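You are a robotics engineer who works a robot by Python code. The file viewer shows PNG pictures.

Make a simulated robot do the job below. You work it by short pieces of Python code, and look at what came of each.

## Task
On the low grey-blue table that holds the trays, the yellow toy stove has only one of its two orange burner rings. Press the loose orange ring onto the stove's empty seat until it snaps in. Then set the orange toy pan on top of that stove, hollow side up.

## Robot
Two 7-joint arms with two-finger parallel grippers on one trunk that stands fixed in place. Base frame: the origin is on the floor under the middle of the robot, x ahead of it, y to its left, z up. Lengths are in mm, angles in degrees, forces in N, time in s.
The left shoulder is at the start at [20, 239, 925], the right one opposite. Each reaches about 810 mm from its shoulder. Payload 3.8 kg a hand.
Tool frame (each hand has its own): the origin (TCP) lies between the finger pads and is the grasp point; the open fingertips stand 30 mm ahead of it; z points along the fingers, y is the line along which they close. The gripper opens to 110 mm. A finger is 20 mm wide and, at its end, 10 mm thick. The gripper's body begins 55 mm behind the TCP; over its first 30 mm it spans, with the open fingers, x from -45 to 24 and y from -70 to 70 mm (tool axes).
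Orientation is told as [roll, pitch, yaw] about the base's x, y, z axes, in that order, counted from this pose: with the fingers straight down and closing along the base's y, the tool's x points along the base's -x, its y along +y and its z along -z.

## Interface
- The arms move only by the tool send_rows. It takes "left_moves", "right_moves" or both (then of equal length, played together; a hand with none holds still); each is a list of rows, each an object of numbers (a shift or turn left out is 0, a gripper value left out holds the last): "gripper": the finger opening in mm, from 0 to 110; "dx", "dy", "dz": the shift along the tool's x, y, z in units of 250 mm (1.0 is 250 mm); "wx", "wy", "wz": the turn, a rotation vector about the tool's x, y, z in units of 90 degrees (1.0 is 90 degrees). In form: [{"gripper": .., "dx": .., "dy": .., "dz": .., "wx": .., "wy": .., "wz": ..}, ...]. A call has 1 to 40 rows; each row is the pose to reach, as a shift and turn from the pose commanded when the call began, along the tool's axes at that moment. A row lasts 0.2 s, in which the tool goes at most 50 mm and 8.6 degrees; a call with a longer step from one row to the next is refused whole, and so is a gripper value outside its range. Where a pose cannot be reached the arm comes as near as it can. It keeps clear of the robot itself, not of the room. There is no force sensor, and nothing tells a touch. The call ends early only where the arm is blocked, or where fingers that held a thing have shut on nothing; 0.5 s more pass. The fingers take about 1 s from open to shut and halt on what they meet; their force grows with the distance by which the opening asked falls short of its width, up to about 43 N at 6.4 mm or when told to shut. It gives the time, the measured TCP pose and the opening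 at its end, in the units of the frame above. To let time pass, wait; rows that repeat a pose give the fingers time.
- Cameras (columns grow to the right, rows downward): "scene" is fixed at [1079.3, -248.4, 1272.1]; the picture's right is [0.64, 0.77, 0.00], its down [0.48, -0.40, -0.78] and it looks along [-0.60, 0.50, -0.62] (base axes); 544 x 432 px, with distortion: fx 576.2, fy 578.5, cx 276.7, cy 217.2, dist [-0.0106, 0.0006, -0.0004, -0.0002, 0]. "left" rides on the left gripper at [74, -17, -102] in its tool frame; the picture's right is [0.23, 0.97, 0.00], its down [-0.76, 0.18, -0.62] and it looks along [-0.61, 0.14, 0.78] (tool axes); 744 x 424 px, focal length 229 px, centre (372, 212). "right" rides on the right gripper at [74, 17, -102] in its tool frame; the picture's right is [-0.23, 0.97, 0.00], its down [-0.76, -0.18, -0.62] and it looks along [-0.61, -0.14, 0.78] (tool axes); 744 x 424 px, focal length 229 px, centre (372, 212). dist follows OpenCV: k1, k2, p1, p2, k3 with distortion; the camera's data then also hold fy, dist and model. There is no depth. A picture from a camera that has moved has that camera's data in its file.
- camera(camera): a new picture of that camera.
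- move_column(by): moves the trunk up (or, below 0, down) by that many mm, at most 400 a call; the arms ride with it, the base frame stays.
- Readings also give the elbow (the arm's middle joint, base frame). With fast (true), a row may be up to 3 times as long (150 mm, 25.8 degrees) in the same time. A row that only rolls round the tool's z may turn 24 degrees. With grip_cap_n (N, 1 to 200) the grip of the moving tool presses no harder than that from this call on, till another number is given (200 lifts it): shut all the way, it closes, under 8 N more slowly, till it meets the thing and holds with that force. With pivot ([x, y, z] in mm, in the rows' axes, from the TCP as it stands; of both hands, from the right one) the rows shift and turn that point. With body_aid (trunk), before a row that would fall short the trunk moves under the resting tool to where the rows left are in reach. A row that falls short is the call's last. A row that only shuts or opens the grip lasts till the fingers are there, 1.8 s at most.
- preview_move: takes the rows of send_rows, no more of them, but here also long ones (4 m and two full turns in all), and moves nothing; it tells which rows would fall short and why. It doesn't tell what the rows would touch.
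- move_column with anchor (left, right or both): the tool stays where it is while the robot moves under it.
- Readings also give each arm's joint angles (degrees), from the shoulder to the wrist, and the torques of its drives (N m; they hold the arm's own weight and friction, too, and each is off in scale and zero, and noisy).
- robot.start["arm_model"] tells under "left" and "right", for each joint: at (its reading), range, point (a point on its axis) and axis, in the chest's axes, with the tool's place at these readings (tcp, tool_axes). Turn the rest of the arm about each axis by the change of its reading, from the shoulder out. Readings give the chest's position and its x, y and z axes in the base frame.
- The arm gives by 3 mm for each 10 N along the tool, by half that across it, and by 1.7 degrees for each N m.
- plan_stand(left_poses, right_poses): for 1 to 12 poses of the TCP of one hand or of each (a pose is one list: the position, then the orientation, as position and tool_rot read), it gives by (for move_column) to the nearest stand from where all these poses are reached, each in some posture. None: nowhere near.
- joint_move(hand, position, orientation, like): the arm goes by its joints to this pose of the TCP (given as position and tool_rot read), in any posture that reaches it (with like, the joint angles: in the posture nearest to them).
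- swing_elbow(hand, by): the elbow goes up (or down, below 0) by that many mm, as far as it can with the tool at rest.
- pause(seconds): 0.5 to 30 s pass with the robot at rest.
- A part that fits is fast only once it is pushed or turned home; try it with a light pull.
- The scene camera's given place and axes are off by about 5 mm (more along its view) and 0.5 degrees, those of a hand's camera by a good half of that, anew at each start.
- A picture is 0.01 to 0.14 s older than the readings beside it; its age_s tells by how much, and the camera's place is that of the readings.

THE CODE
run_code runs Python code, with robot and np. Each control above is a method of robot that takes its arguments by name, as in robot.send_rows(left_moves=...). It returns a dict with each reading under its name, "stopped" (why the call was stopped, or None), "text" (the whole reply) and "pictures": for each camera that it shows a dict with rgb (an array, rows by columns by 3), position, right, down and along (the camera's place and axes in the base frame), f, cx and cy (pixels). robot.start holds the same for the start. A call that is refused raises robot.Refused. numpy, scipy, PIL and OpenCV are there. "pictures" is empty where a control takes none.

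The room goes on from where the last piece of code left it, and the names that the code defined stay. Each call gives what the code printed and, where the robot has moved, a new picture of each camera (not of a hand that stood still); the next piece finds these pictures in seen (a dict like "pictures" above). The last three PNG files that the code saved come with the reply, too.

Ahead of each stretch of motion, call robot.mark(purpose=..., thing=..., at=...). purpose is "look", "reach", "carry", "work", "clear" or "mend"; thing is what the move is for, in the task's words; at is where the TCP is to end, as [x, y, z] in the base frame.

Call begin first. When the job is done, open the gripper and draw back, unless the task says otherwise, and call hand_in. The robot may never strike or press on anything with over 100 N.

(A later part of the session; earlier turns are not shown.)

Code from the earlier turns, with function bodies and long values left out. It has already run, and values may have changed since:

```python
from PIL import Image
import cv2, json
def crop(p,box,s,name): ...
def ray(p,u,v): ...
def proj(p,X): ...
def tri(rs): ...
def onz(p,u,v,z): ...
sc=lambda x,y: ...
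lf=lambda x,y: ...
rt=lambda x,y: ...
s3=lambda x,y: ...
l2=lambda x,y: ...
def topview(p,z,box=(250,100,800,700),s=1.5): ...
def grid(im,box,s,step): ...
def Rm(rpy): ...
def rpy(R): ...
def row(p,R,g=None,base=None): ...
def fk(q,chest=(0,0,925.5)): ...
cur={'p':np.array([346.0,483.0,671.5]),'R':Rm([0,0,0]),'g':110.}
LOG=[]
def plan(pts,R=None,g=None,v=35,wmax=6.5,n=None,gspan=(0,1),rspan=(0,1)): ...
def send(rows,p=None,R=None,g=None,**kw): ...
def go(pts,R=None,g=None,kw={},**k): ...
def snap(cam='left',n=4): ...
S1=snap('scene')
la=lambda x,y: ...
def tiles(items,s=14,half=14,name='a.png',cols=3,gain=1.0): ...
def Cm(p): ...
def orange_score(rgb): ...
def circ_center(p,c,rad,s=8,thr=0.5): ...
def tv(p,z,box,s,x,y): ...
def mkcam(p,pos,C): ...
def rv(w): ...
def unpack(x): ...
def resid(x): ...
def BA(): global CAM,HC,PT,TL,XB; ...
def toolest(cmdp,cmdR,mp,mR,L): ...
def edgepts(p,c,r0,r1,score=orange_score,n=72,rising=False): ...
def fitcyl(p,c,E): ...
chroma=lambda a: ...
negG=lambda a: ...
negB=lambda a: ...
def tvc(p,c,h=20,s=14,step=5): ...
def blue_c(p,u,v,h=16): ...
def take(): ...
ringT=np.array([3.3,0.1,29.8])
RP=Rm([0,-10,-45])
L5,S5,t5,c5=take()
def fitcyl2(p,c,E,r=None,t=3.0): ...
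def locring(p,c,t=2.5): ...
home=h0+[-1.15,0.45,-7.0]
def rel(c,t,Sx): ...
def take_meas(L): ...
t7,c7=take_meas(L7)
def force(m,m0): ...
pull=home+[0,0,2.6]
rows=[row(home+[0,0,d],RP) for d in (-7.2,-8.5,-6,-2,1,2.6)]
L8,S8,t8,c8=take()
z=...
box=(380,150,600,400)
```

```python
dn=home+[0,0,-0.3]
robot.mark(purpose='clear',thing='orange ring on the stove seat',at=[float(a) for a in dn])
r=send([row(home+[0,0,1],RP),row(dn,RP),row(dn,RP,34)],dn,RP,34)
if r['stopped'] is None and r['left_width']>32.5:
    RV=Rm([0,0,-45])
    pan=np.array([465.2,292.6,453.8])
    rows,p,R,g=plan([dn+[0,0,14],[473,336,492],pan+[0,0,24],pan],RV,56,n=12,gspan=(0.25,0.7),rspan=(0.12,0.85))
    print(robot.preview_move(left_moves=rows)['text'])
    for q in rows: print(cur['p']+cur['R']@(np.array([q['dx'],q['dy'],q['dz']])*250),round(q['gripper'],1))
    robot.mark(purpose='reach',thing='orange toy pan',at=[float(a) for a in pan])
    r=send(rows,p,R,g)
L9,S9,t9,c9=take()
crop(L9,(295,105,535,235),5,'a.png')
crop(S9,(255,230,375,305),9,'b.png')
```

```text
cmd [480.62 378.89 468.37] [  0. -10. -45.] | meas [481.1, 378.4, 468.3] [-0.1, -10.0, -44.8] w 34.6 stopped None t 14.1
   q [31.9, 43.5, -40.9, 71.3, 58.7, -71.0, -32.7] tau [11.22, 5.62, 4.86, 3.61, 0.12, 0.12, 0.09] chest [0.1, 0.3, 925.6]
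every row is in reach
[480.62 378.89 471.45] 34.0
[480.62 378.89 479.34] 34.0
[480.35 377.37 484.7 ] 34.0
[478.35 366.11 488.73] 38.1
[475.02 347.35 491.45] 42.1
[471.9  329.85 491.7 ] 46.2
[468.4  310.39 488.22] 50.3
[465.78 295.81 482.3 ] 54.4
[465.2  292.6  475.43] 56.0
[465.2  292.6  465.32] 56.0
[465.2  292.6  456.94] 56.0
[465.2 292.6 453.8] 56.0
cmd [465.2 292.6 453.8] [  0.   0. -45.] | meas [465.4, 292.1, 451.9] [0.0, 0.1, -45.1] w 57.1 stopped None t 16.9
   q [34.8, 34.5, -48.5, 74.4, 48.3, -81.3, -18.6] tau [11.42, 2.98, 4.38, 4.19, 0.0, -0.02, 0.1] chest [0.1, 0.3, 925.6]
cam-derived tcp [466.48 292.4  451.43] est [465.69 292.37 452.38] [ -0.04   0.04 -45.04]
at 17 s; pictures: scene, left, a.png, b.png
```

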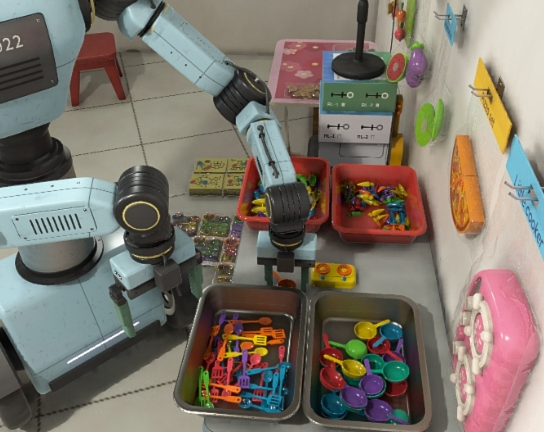

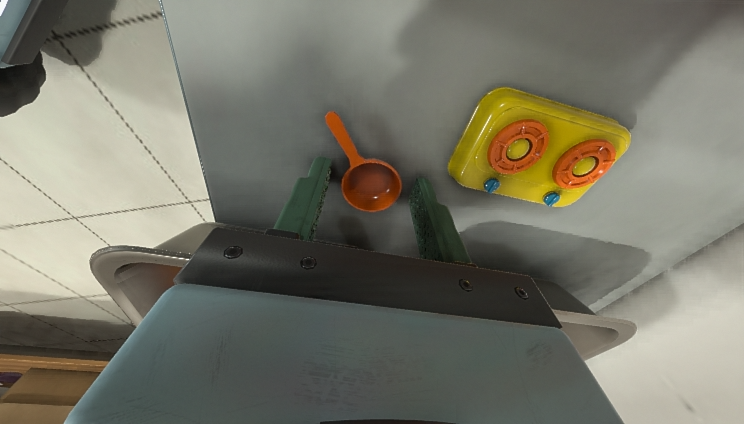

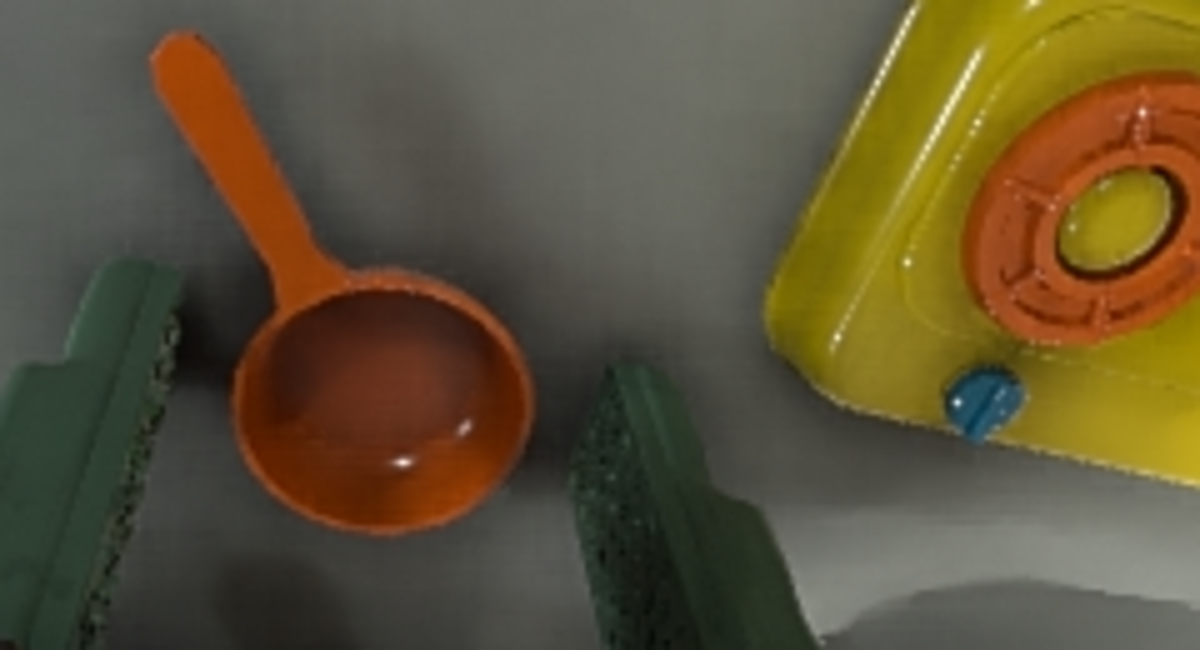

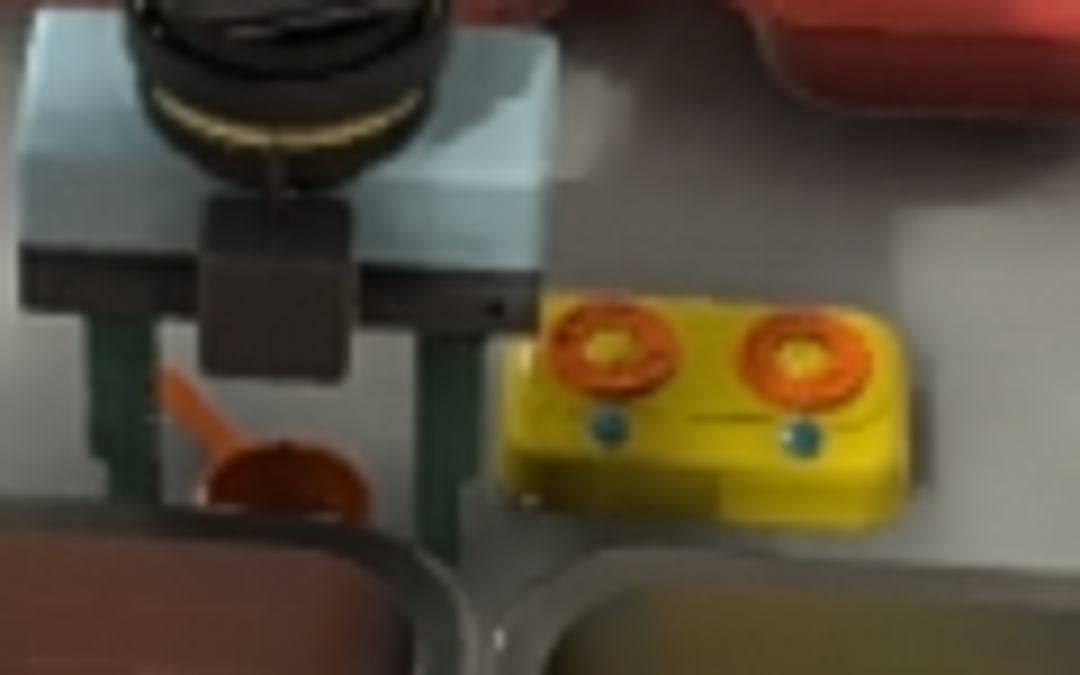

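```python
cs9=dict(CAM['S'],rgb=S9['rgb'])
B={}
for nm,c0 in (('new',[483,377,438.5]),('old',[514,408,438.5])):
    a=locring(c9,c0);b=locring(cs9,c0);B[nm]=tri([ray(c9,*proj(c9,a[0])[0]),ray(cs9,*proj(cs9,b[0])[0])])[0];print(nm,a,b,B[nm])
c0=np.array([465.3,292.5,431.5]);x,e=fitcyl2(c9,c0,edgepts(c9,c0,16,24),t=0.5);print('pan',x,e,t9[1].T@(np.r_[x[:2],431.5]-t9[0]))
robot.mark(purpose='reach',thing='orange toy pan',at=[float(a) for a in pan])
r=send([dict(gripper=0.)],g=0,grip_cap_n=8)
L10,S10,t10,c10=take()
x,e=fitcyl2(c10,c0,edgepts(c10,c0,16,24),t=0.5);panT=t10[1].T@(np.r_[x[:2],431.5]-t10[0]);print('pan',x,e,panT)
crop(L10,(295,105,535,235),5,'a.png')
```

```text
new (array([482.59, 376.24, 438.5 ]), np.float64(15.266416071591529), 0.06406441989079692) (array([481.88, 376.77, 438.5 ]), np.float64(15.28426118470692), 0.13447832158100592) [482.28 376.19 439.05]
old (array([513.8, 406.8, 438.5]), np.float64(15.318603681691437), 0.10402564086774202) (array([513.37, 407.82, 438.5 ]), np.float64(15.095641346165985), 0.22629829470592355) [513.72 407.05 438.85]
pan [465.47 291.88  19.84] 0.0940683012378738 [-0.21 -0.49 20.88]
cmd [465.2 292.6 453.8] [  0.   0. -45.] | meas [465.3, 291.9, 451.9] [0.0, 0.1, -45.1] w 38.8 stopped None t 18.5
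   q [34.8, 34.5, -48.5, 74.4, 48.3, -81.3, -18.6] tau [11.91, 3.54, 4.44, 4.15, 0.04, -0.07, 0.1] chest [0.1, 0.3, 925.6]
cam-derived tcp [466.48 292.29 451.44] est [465.66 292.26 452.38] [ -0.04   0.04 -45.05]
pan [465.68 292.14  19.79] 0.1733748334080243 [-0.12 -0.06 20.88]
at 19 s; pictures: scene, left, a.png
```

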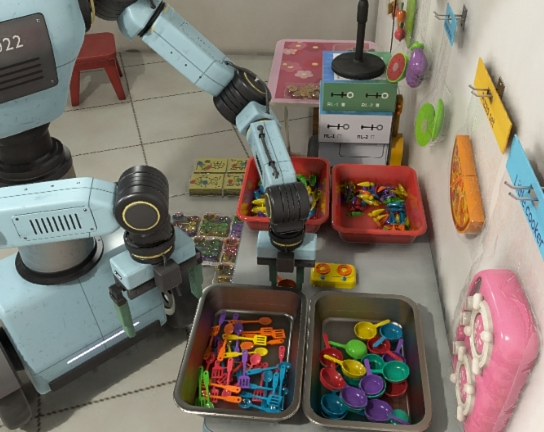

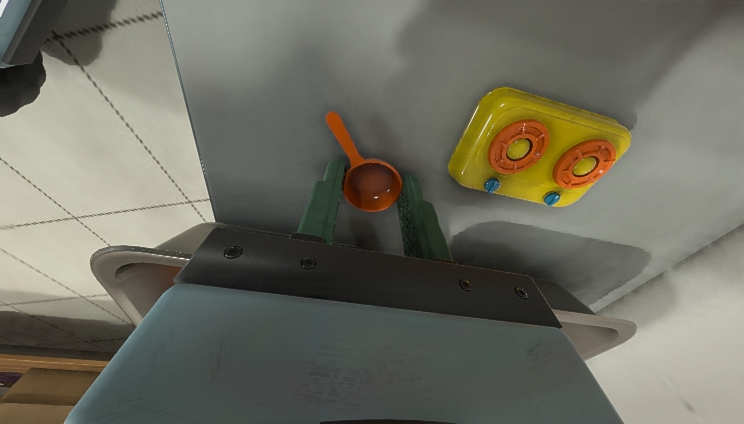

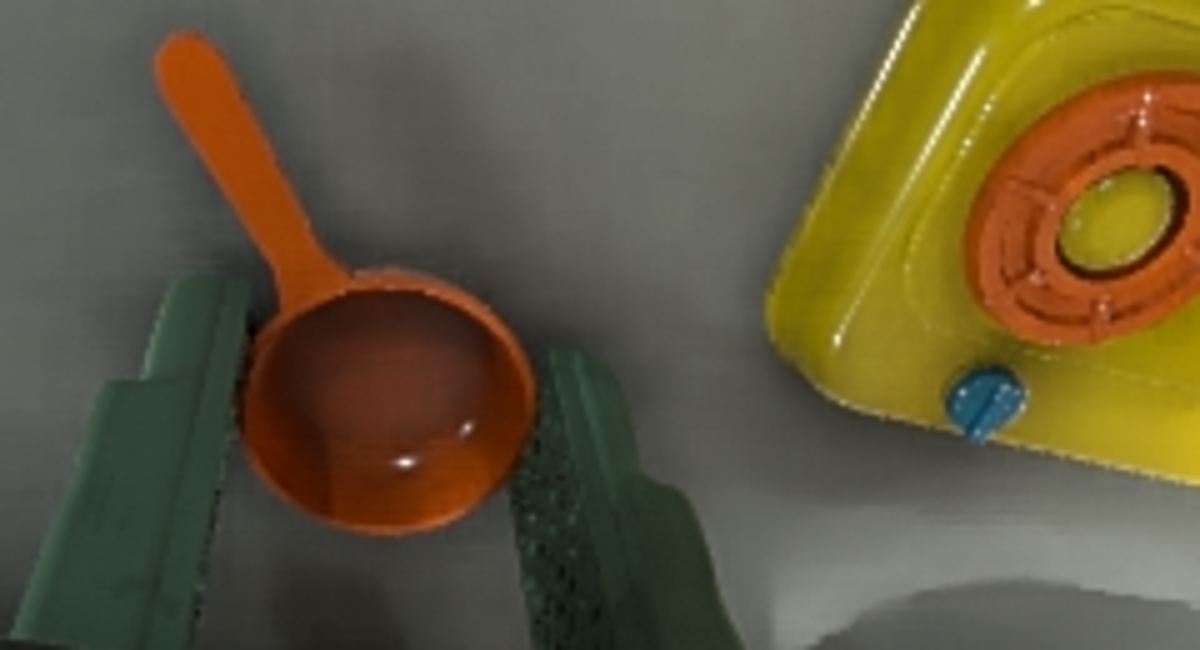

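```python
put=np.array([482.2,376.2,474.0])
rows,p,R,g=plan([pan+[0,0,24],[471,322,495],put+[-1,-5,18],put+[0,0,2]],RV,None,n=12)
rows+=[row(put+[0,0,0.6],RV),row(put,RV)]
rows[-3]=row(put+[0,0,2.2],RV)
for q in rows: print(cur['p']+cur['R']@(np.array([q['dx'],q['dy'],q['dz']])*250))
print(robot.preview_move(left_moves=rows)['text'])
robot.mark(purpose='carry',thing='orange toy pan',at=[float(a) for a in put])
r=send(rows,put)
L11,S11,t11,c11=take()
c0=t11[0]+t11[1]@panT
x,e=fitcyl2(c11,c0,edgepts(c11,c0,16,24),t=0.5);print('pan',x,e,t11[1].T@(np.r_[x[:2],c0[2]]-t11[0]))
print(locring(c11,B['old']))
crop(L11,(295,105,495,235),6,'a.png')
crop(S11,(285,225,375,300),11,'b.png')
```

```text
[465.2  292.6  456.76]
[465.2  292.6  464.54]
[465.2  292.6  474.51]
[465.8  295.69 483.75]
[468.62 310.01 492.38]
[471.84 326.12 494.98]
[475.44 343.53 494.59]
[478.81 359.67 493.68]
[480.92 369.82 492.36]
[481.77 374.02 487.17]
[482.12 375.81 479.01]
[482.2 376.2 476.2]
[482.2 376.2 474.6]
[482.2 376.2 474. ]
every row is in reach
cmd [482.2 376.2 474. ] [  0.   0. -45.] | meas [481.9, 372.6, 490.1] [0.0, 0.0, -45.1] w 29.0 stopped stopped in row 10 (left hand): the held thing left the tool; the commanded pose is now the measured one t 20.8
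   q [37.9, 40.8, -44.6, 70.8, 53.6, -83.0, -28.3] tau [12.51, 5.06, 4.98, 3.54, 0.09, -0.05, 0.06] chest [0.2, 0.3, 925.6]
cam-derived tcp [484.06 371.23 489.17] est [482.72 373.34 484.42] [ -0.01   0.02 -45.03]
pan [482.47 372.75  17.31] 1.5267864885762172 [-0.25 -0.59 20.88]
(array([509.88, 409.56, 438.85]), np.float64(14.527779857180432), 0.14125276377384832)
at 22 s; pictures: scene, left, a.png, b.png
```

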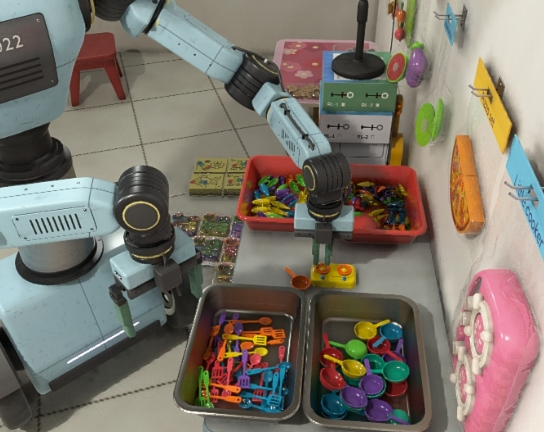

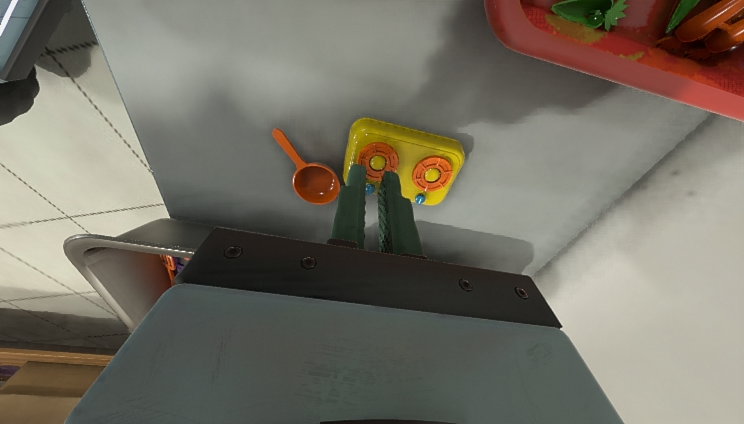

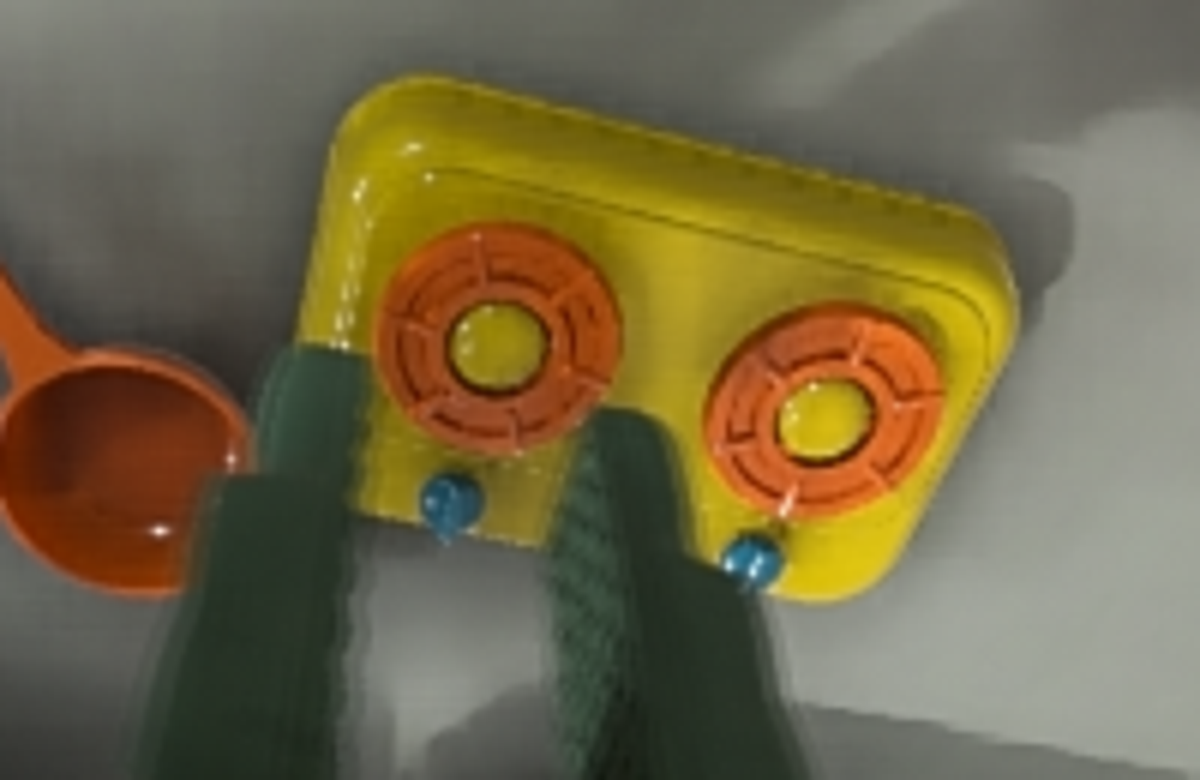

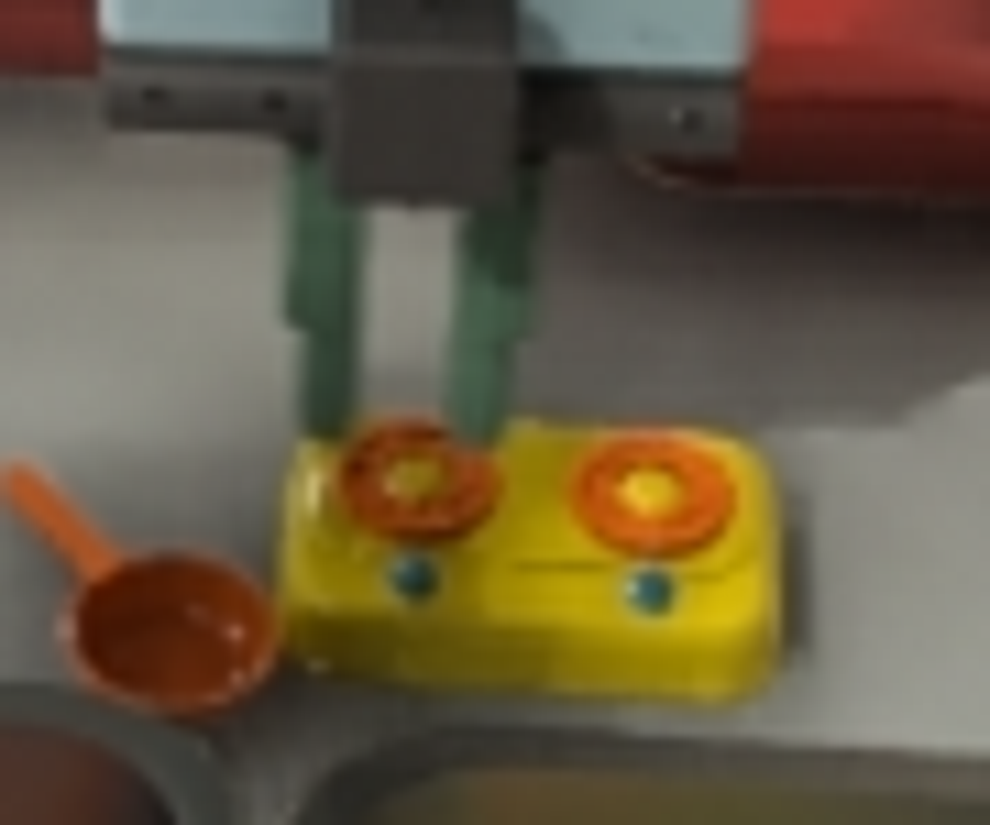

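```python
m=LOG[-1][1];print(m['text'])
cur['p']=np.array(m['left_position'],float);cur['R']=Rm(m['left_tool_rot'])
L12,S12,t12,c12=take()
cs12=dict(CAM['S'],rgb=S12['rgb'])
for nm,c0 in (('new',[483,377,438.7]),('old',[514,408,438.7])):
    a=locring(c12,c0);b=locring(cs12,c0);print(nm,a,b,tri([ray(c12,*proj(c12,a[0])[0]),ray(cs12,*proj(cs12,b[0])[0])])[0])
box=(410,295,510,395)
Image.fromarray(np.hstack([grid(topview(q,431.5,box,6),box,6,10) for q in (c12,cs12)])).save('a.png')
crop(L12,(260,110,400,215),8,'b.png')
```

```text
time_s: 20.8
left_position: [481.9, 372.6, 490.1]
left_tool_rot: [0.0, 0.0, -45.1]
left_width: 29.0
left_joint angles: [37.9, 40.8, -44.6, 70.8, 53.6, -83.0, -28.3]
left_joint torques: [12.51, 5.06, 4.98, 3.54, 0.09, -0.05, 0.06]
left_elbow: [194.5, 434.5, 737.9]
right_position: [505.6, 4.6, 627.6]
right_tool_rot: [0.0, -0.1, 0.0]
right_width: 110.1
right_joint angles: [68.3, 3.8, -74.0, 65.1, -115.6, 93.2, -122.6]
right_joint torques: [17.31, -2.08, 5.39, 2.37, 0.06, 0.09, 0.07]
right_elbow: [327.3, -228.9, 813.5]
left joints allow a turn about the tool's z of: [150.0, -260.0]
trunk travel left (down, up): [-22.0, 548.0]
chest position: [0.2, 0.3, 925.6]
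chest axes: [[1.0, 0.0, -0.0001], [0.0, 1.0, 0.0], [0.0001, 0.0, 1.0]]
stopped in row 10 (left hand): the held thing left the tool; the commanded pose is now the measured one
cam-derived tcp [484.03 371.2  489.17] est [482.61 372.13 489.79] [ -0.01   0.02 -45.06]
new (array([482.04, 377.4 , 438.7 ]), np.float64(15.322055024656853), 0.18569490368241137) (array([482.11, 376.45, 438.7 ]), np.float64(15.437202256108073), 0.3542119072026857) [481.99 377.05 438.27]
old (array([513.3 , 407.96, 438.7 ]), np.float64(15.080977751539887), 0.09837670227775597) (array([513.47, 407.61, 438.7 ]), np.float64(15.135352823549624), 0.20463569671108317) [513.36 407.88 438.5 ]
at 22 s; pictures: a.png, b.png
```

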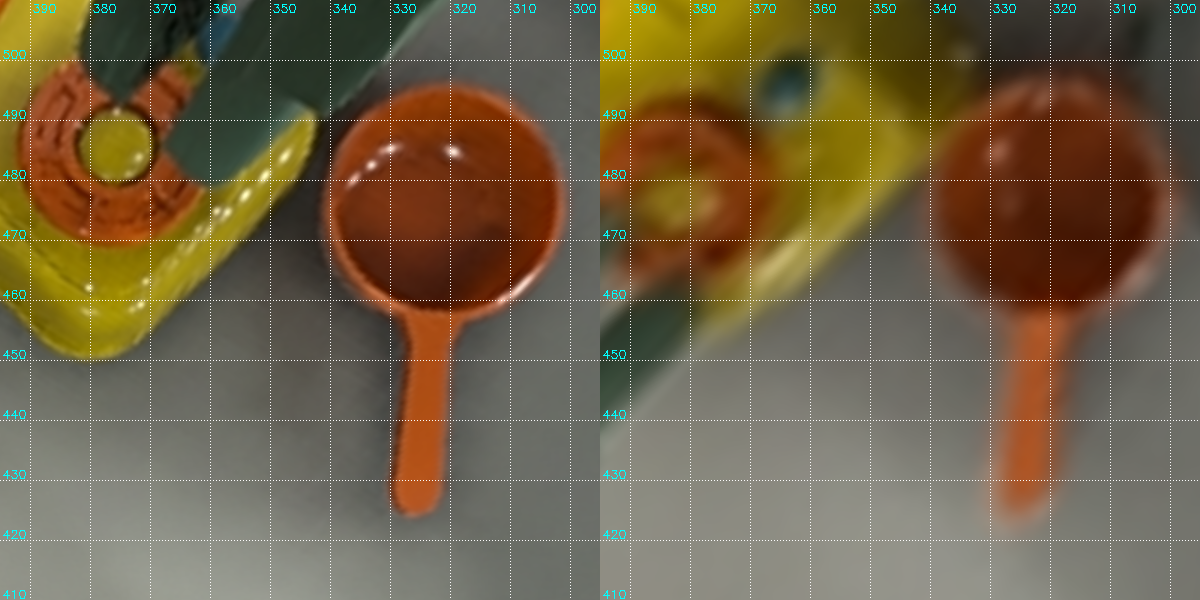

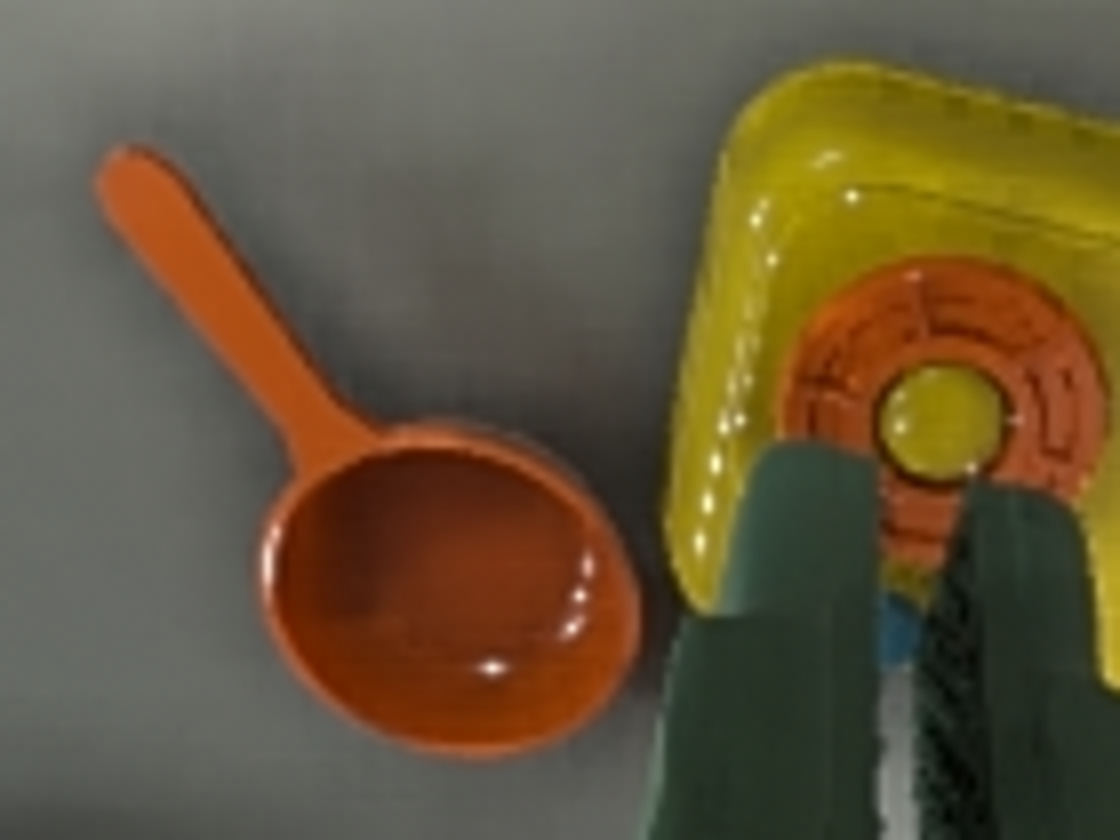

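```python
RH=Rm([0,0,-5.8])
hg=np.array([440.8,324.3,453.8])
cur['g']=28.
rows,p,R,g=plan([[456,340,490],hg+[1,1,20],hg],RH,28,n=11,rspan=(0,0.8))
for q in rows: print(cur['p']+cur['R']@(np.array([q['dx'],q['dy'],q['dz']])*250),round(q['wz']*90,1))
print(robot.preview_move(left_moves=rows)['text'])
robot.mark(purpose='mend',thing='orange toy pan',at=[float(a) for a in hg])
r=send(rows,p,R,g,grip_cap_n=15)
L13,S13,t13,c13=take()
box=(410,295,510,395)
im=grid(topview(c13,431.5,box,8),box,8,10)
for sx in (-10,10):
    for sy in (-14,0,14):
        X=t13[0]+t13[1]@[sx,sy,21];cv2.circle(im,(int((box[3]-X[1])*8),int((box[2]-X[0])*8)),4,(255,0,255),-1)
Image.fromarray(im).save('a.png')
crop(S13,(255,225,375,305),9,'b.png')
```

```text
[480.54 370.74 490.1 ] -1.1
[476.85 365.77 490.1 ] -4.3
[471.48 358.72 490.09] -9.0
[465.05 350.64 490.06] -14.8
[458.16 342.45 490.02] -21.2
[450.59 334.2  487.54] -27.9
[443.55 327.04 479.  ] -34.4
[441.47 324.97 470.47] -39.3
[440.97 324.47 462.31] -39.3
[440.81 324.31 456.15] -39.3
[440.8 324.3 453.8] -39.3
every row is in reach
cmd [440.8 324.3 453.8] [ 0.   0.  -5.8] | meas [439.2, 323.5, 453.0] [0.0, 0.1, -6.0] w 28.0 stopped None t 24.7
   q [27.1, 37.4, -39.2, 80.2, 45.4, -83.8, 17.2] tau [10.29, 5.07, 4.36, 4.69, 0.04, -0.03, 0.09] chest [0.1, 0.3, 925.6]
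cam-derived tcp [440.85 324.44 452.11] est [440.28 324.08 452.97] [ 0.02  0.07 -5.87]
at 25 s; pictures: scene, left, a.png, b.png
```

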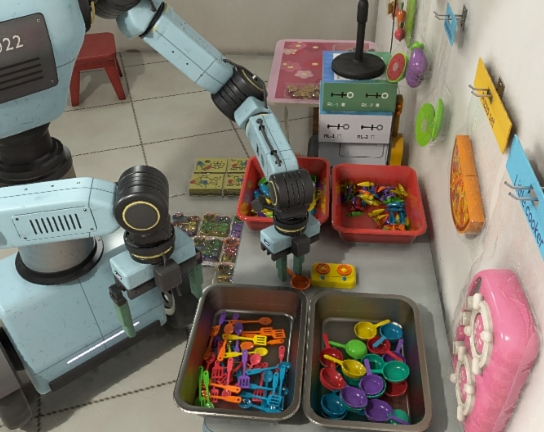

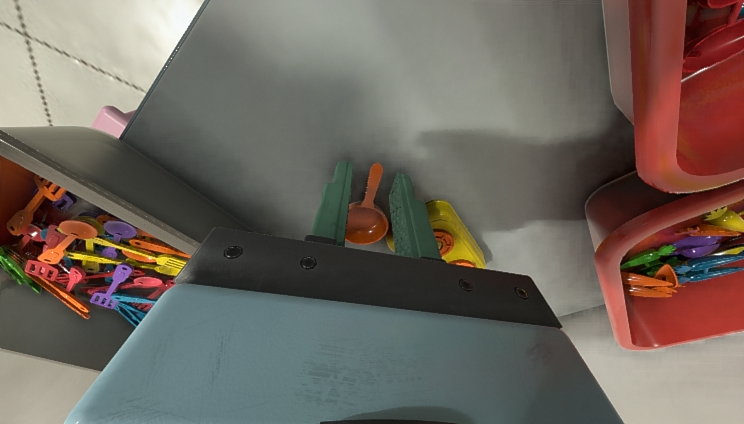

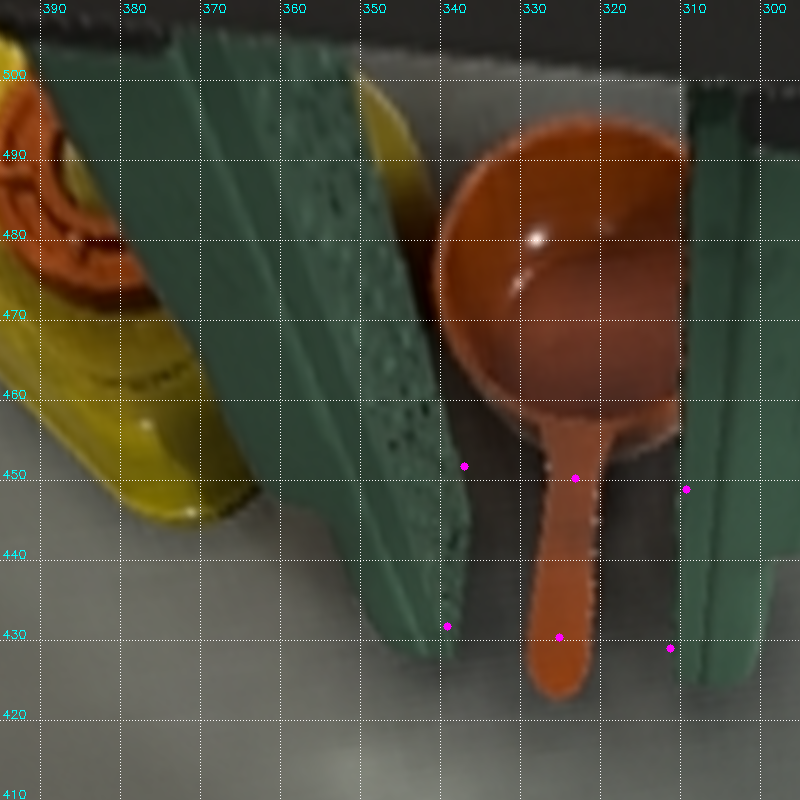

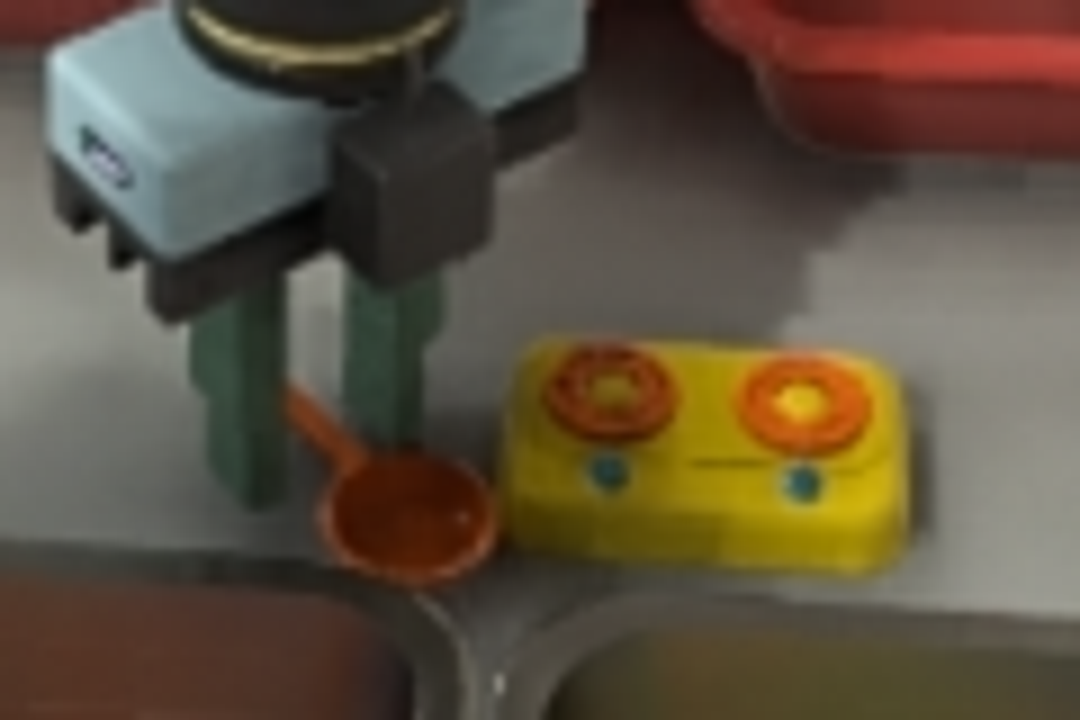

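```python
robot.mark(purpose='mend',thing='orange toy pan',at=[float(a) for a in hg])
r=send([dict(gripper=0.)],g=0,grip_cap_n=15)
L14,S14,t14,c14=take()
cs14=dict(CAM['S'],rgb=S14['rgb'])
c0=np.array([476.3,320.6,431.5]);x,e=fitcyl2(cs14,c0,edgepts(cs14,c0,16,24),t=0.5);print(x,e)
crop(L14,(320,140,480,260),7,'a.png')
crop(S14,(255,225,375,305),9,'b.png')
```

```text
cmd [440.8 324.3 453.8] [ 0.   0.  -5.8] | meas [439.2, 323.6, 453.1] [0.0, 0.1, -6.0] w 6.1 stopped None t 26.6
   q [27.1, 37.4, -39.2, 80.2, 45.4, -83.8, 17.2] tau [10.74, 4.5, 4.48, 4.31, 0.05, -0.07, 0.11] chest [0.1, 0.3, 925.6]
cam-derived tcp [440.76 324.55 452.12] est [440.25 324.15 453.01] [ 0.02  0.07 -5.87]
[476.35 319.41  20.33] 0.38120071936693556
at 27 s; pictures: scene, left, a.png, b.png
```

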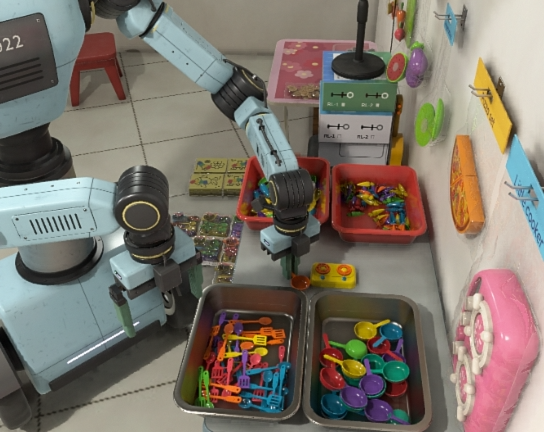

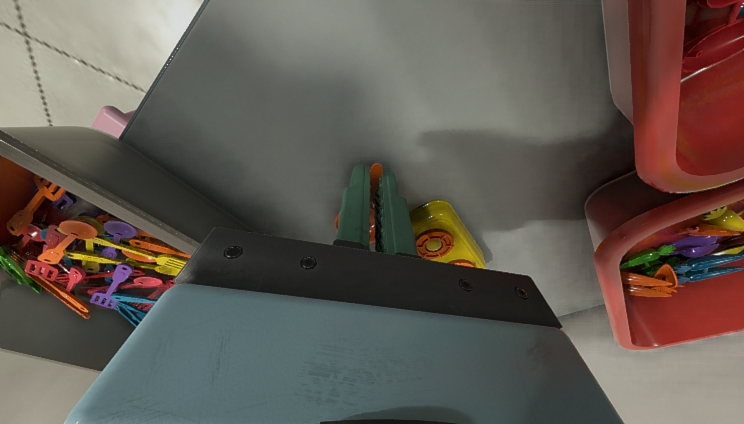

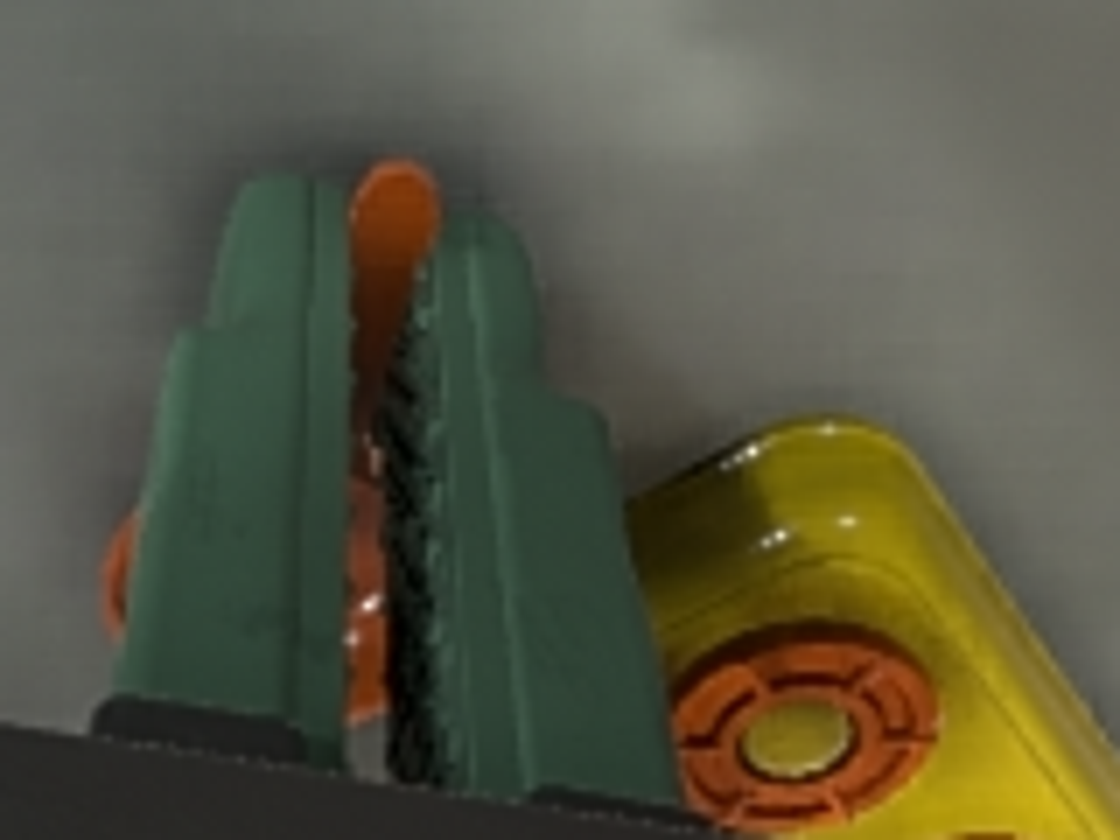

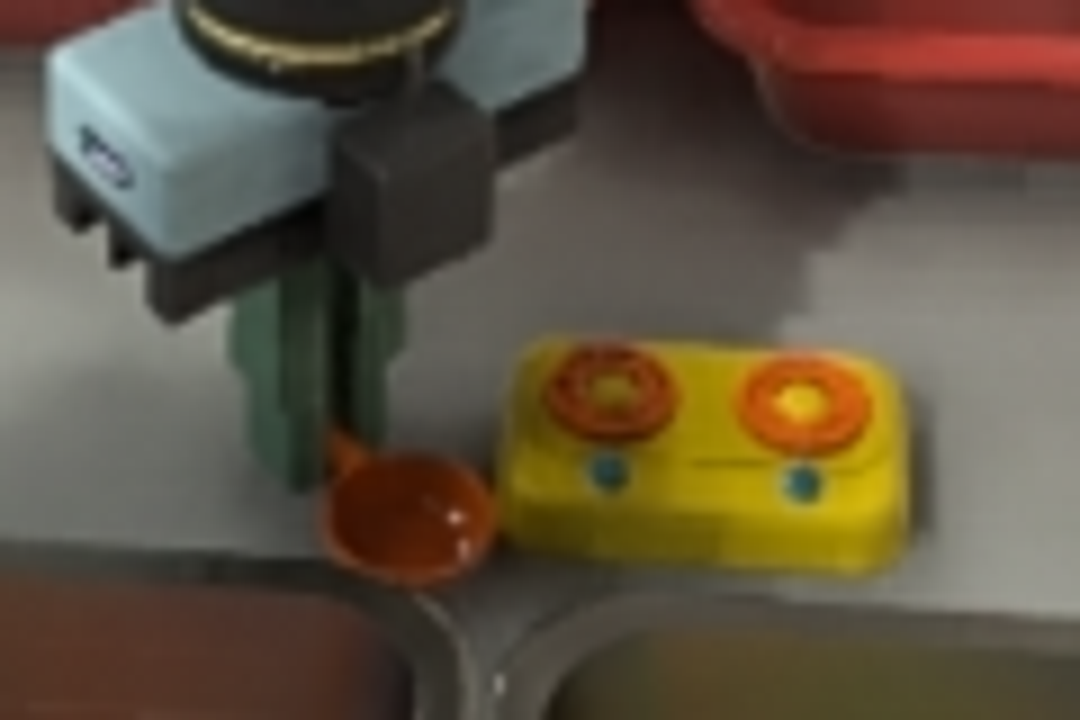

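```python
put=np.array([446.6,380.5,474.3])
rows,p,R,g=plan([hg+[0,0,24],[442.5,342,486],put+[-0.5,-4,10],put+[0,0,1.8]],RH,None,n=11)
rows+=[row(put+[0,0,0.6],RH),row(put,RH)]
for q in rows: print(cur['p']+cur['R']@(np.array([q['dx'],q['dy'],q['dz']])*250))
robot.mark(purpose='carry',thing='orange toy pan',at=[float(a) for a in put])
r=send(rows,put)
L15,S15,t15,c15=take()
cs15=dict(CAM['S'],rgb=S15['rgb'])
c0=np.array([482.5,376.8,431.5+t15[0][2]-453]);x,e=fitcyl2(cs15,c0,edgepts(cs15,c0,16,24),t=0.5);print(x,e)
print(force(LOG[-1][1],LOG[-2][1]))
crop(L15,(320,140,480,260),7,'a.png')
crop(S15,(280,220,375,300),11,'b.png')
```

```text
[440.8  324.3  456.45]
[440.8  324.3  463.25]
[440.8  324.3  471.82]
[440.84 324.74 479.14]
[441.87 335.55 484.97]
[443.12 348.21 485.96]
[444.44 361.13 485.63]
[445.54 371.55 484.97]
[446.2  377.32 483.8 ]
[446.51 379.8  478.42]
[446.6 380.5 476.1]
[446.6 380.5 474.9]
[446.6 380.5 474.3]
cmd [446.6 380.5 474.3] [ 0.   0.  -5.8] | meas [447.4, 381.6, 475.2] [0.0, 0.1, -6.0] w 6.5 stopped None t 29.3
   q [28.2, 42.2, -36.0, 77.8, 49.6, -84.0, 10.5] tau [10.27, 5.99, 4.67, 4.28, 0.03, -0.02, 0.12] chest [0.1, 0.3, 925.6]
cam-derived tcp [448.45 379.65 474.18] est [447.48 380.58 474.56] [ 0.01  0.02 -5.86]
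[483.88 375.84  20.1 ] 0.4693527680195899
[-1.58  1.54  1.31]
at 29 s; pictures: scene, left, a.png, b.png
```

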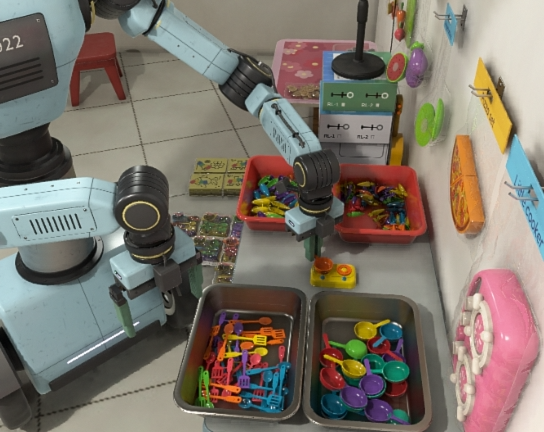

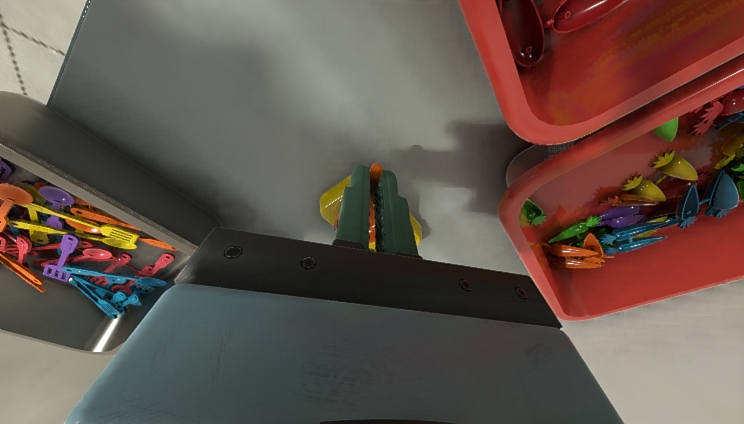

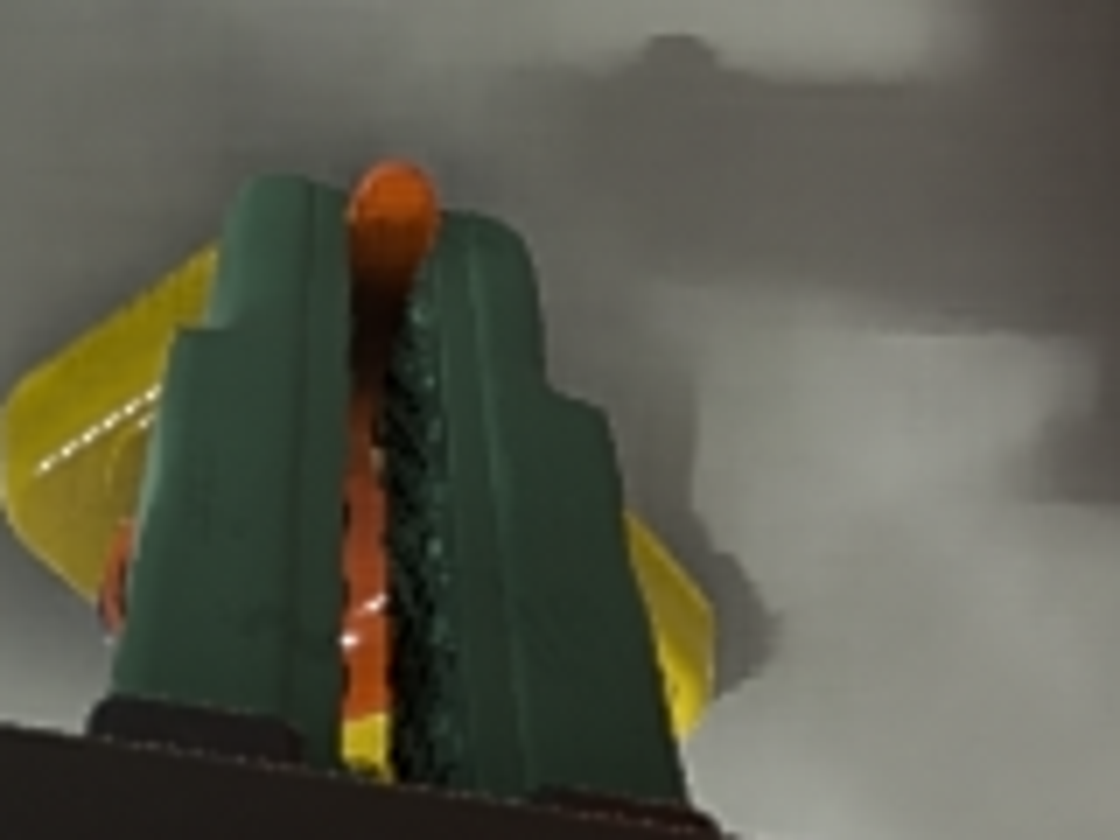

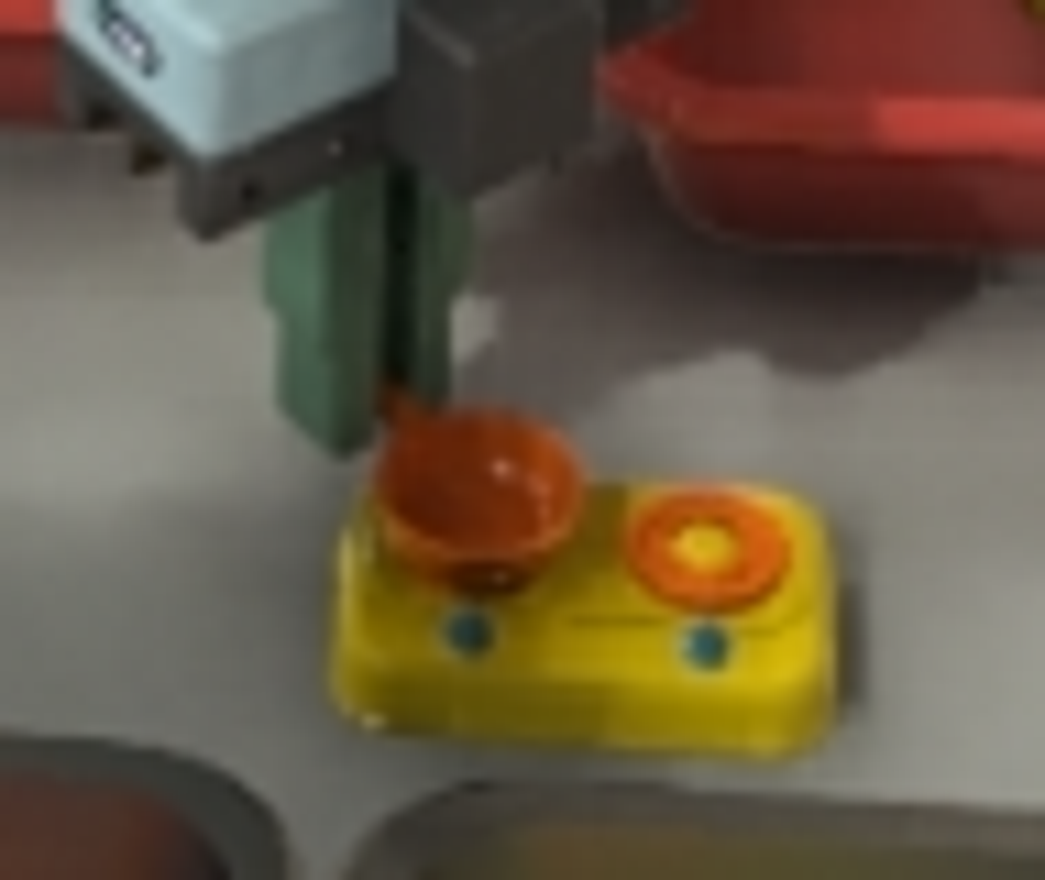

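```python
put2=put+[-0.3,0,-1.3]
robot.mark(purpose='carry',thing='orange toy pan',at=[float(a) for a in put2])
r=send([row(put2,RH)],put2)
away=np.array([425,376,570.])
robot.mark(purpose='clear',thing='orange toy pan',at=[float(a) for a in away])
cur['g']=26.
rows,p,R,g=plan([put2+[-1,0,28],away],RH,70,n=7,gspan=(0.15,1))
r=send([dict(gripper=26.)]+rows,p,R,g)
L16,S16,t16,c16=take()
cs16=dict(CAM['S'],rgb=S16['rgb'])
c0=np.array([482.5,376.8,452.])
a=fitcyl2(cs16,c0,edgepts(cs16,c0,16,24),t=0.5);b=fitcyl2(c16,c0,edgepts(c16,c0,16,24),t=0.5);print(a,b)
print(locring(c16,[514,408,438.7]),locring(cs16,[514,408,438.7]))
u,v=proj(c16,[485,385,445])[0].astype(int)
crop(L16,(u-70,v-60,u+70,v+50),8,'a.png')
crop(S16,(280,220,375,300),11,'b.png')
d=np.abs(S16['rgb']-S1['rgb']).mean(-1);Image.fromarray(np.clip(d*4,0,255).astype('uint8')).resize((1088,864)).save('c.png')
```

```text
cmd [446.3 380.5 473. ] [ 0.   0.  -5.8] | meas [447.1, 380.1, 474.2] [0.1, -0.1, -5.9] w 6.5 stopped None t 29.7
   q [28.0, 42.2, -36.0, 77.9, 49.4, -83.9, 10.7] tau [8.87, 5.07, 3.86, 3.68, 0.06, 0.14, 0.08] chest [-0.1, 0.2, 925.6]
cmd [425. 376. 570.] [ 0.   0.  -5.8] | meas [425.3, 375.8, 570.2] [0.3, -0.1, -5.9] w 70.5 stopped None t 32.0
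   q [27.8, 50.1, -31.1, 96.3, 55.6, -96.5, 18.7] tau [10.31, 6.07, 5.33, 3.49, 0.11, -0.1, 0.06] chest [0.1, 0.3, 925.6]
cam-derived tcp [425.81 374.92 568.14] est [425.37 375.57 569.45] [ 0.19 -0.06 -5.81]
(array([482.89, 376.1 ,  20.41]), 0.3640087358712911) (array([483.  , 375.18,  19.92]), 0.21337034086077544)
(array([513.14, 406.6 , 438.7 ]), np.float64(14.517087253657964), 0.1957568284446074) (array([513.28, 407.35, 438.7 ]), np.float64(14.848494424987326), 0.13059556193304633)
at 32 s; pictures: scene, left, a.png, b.png, c.png
```

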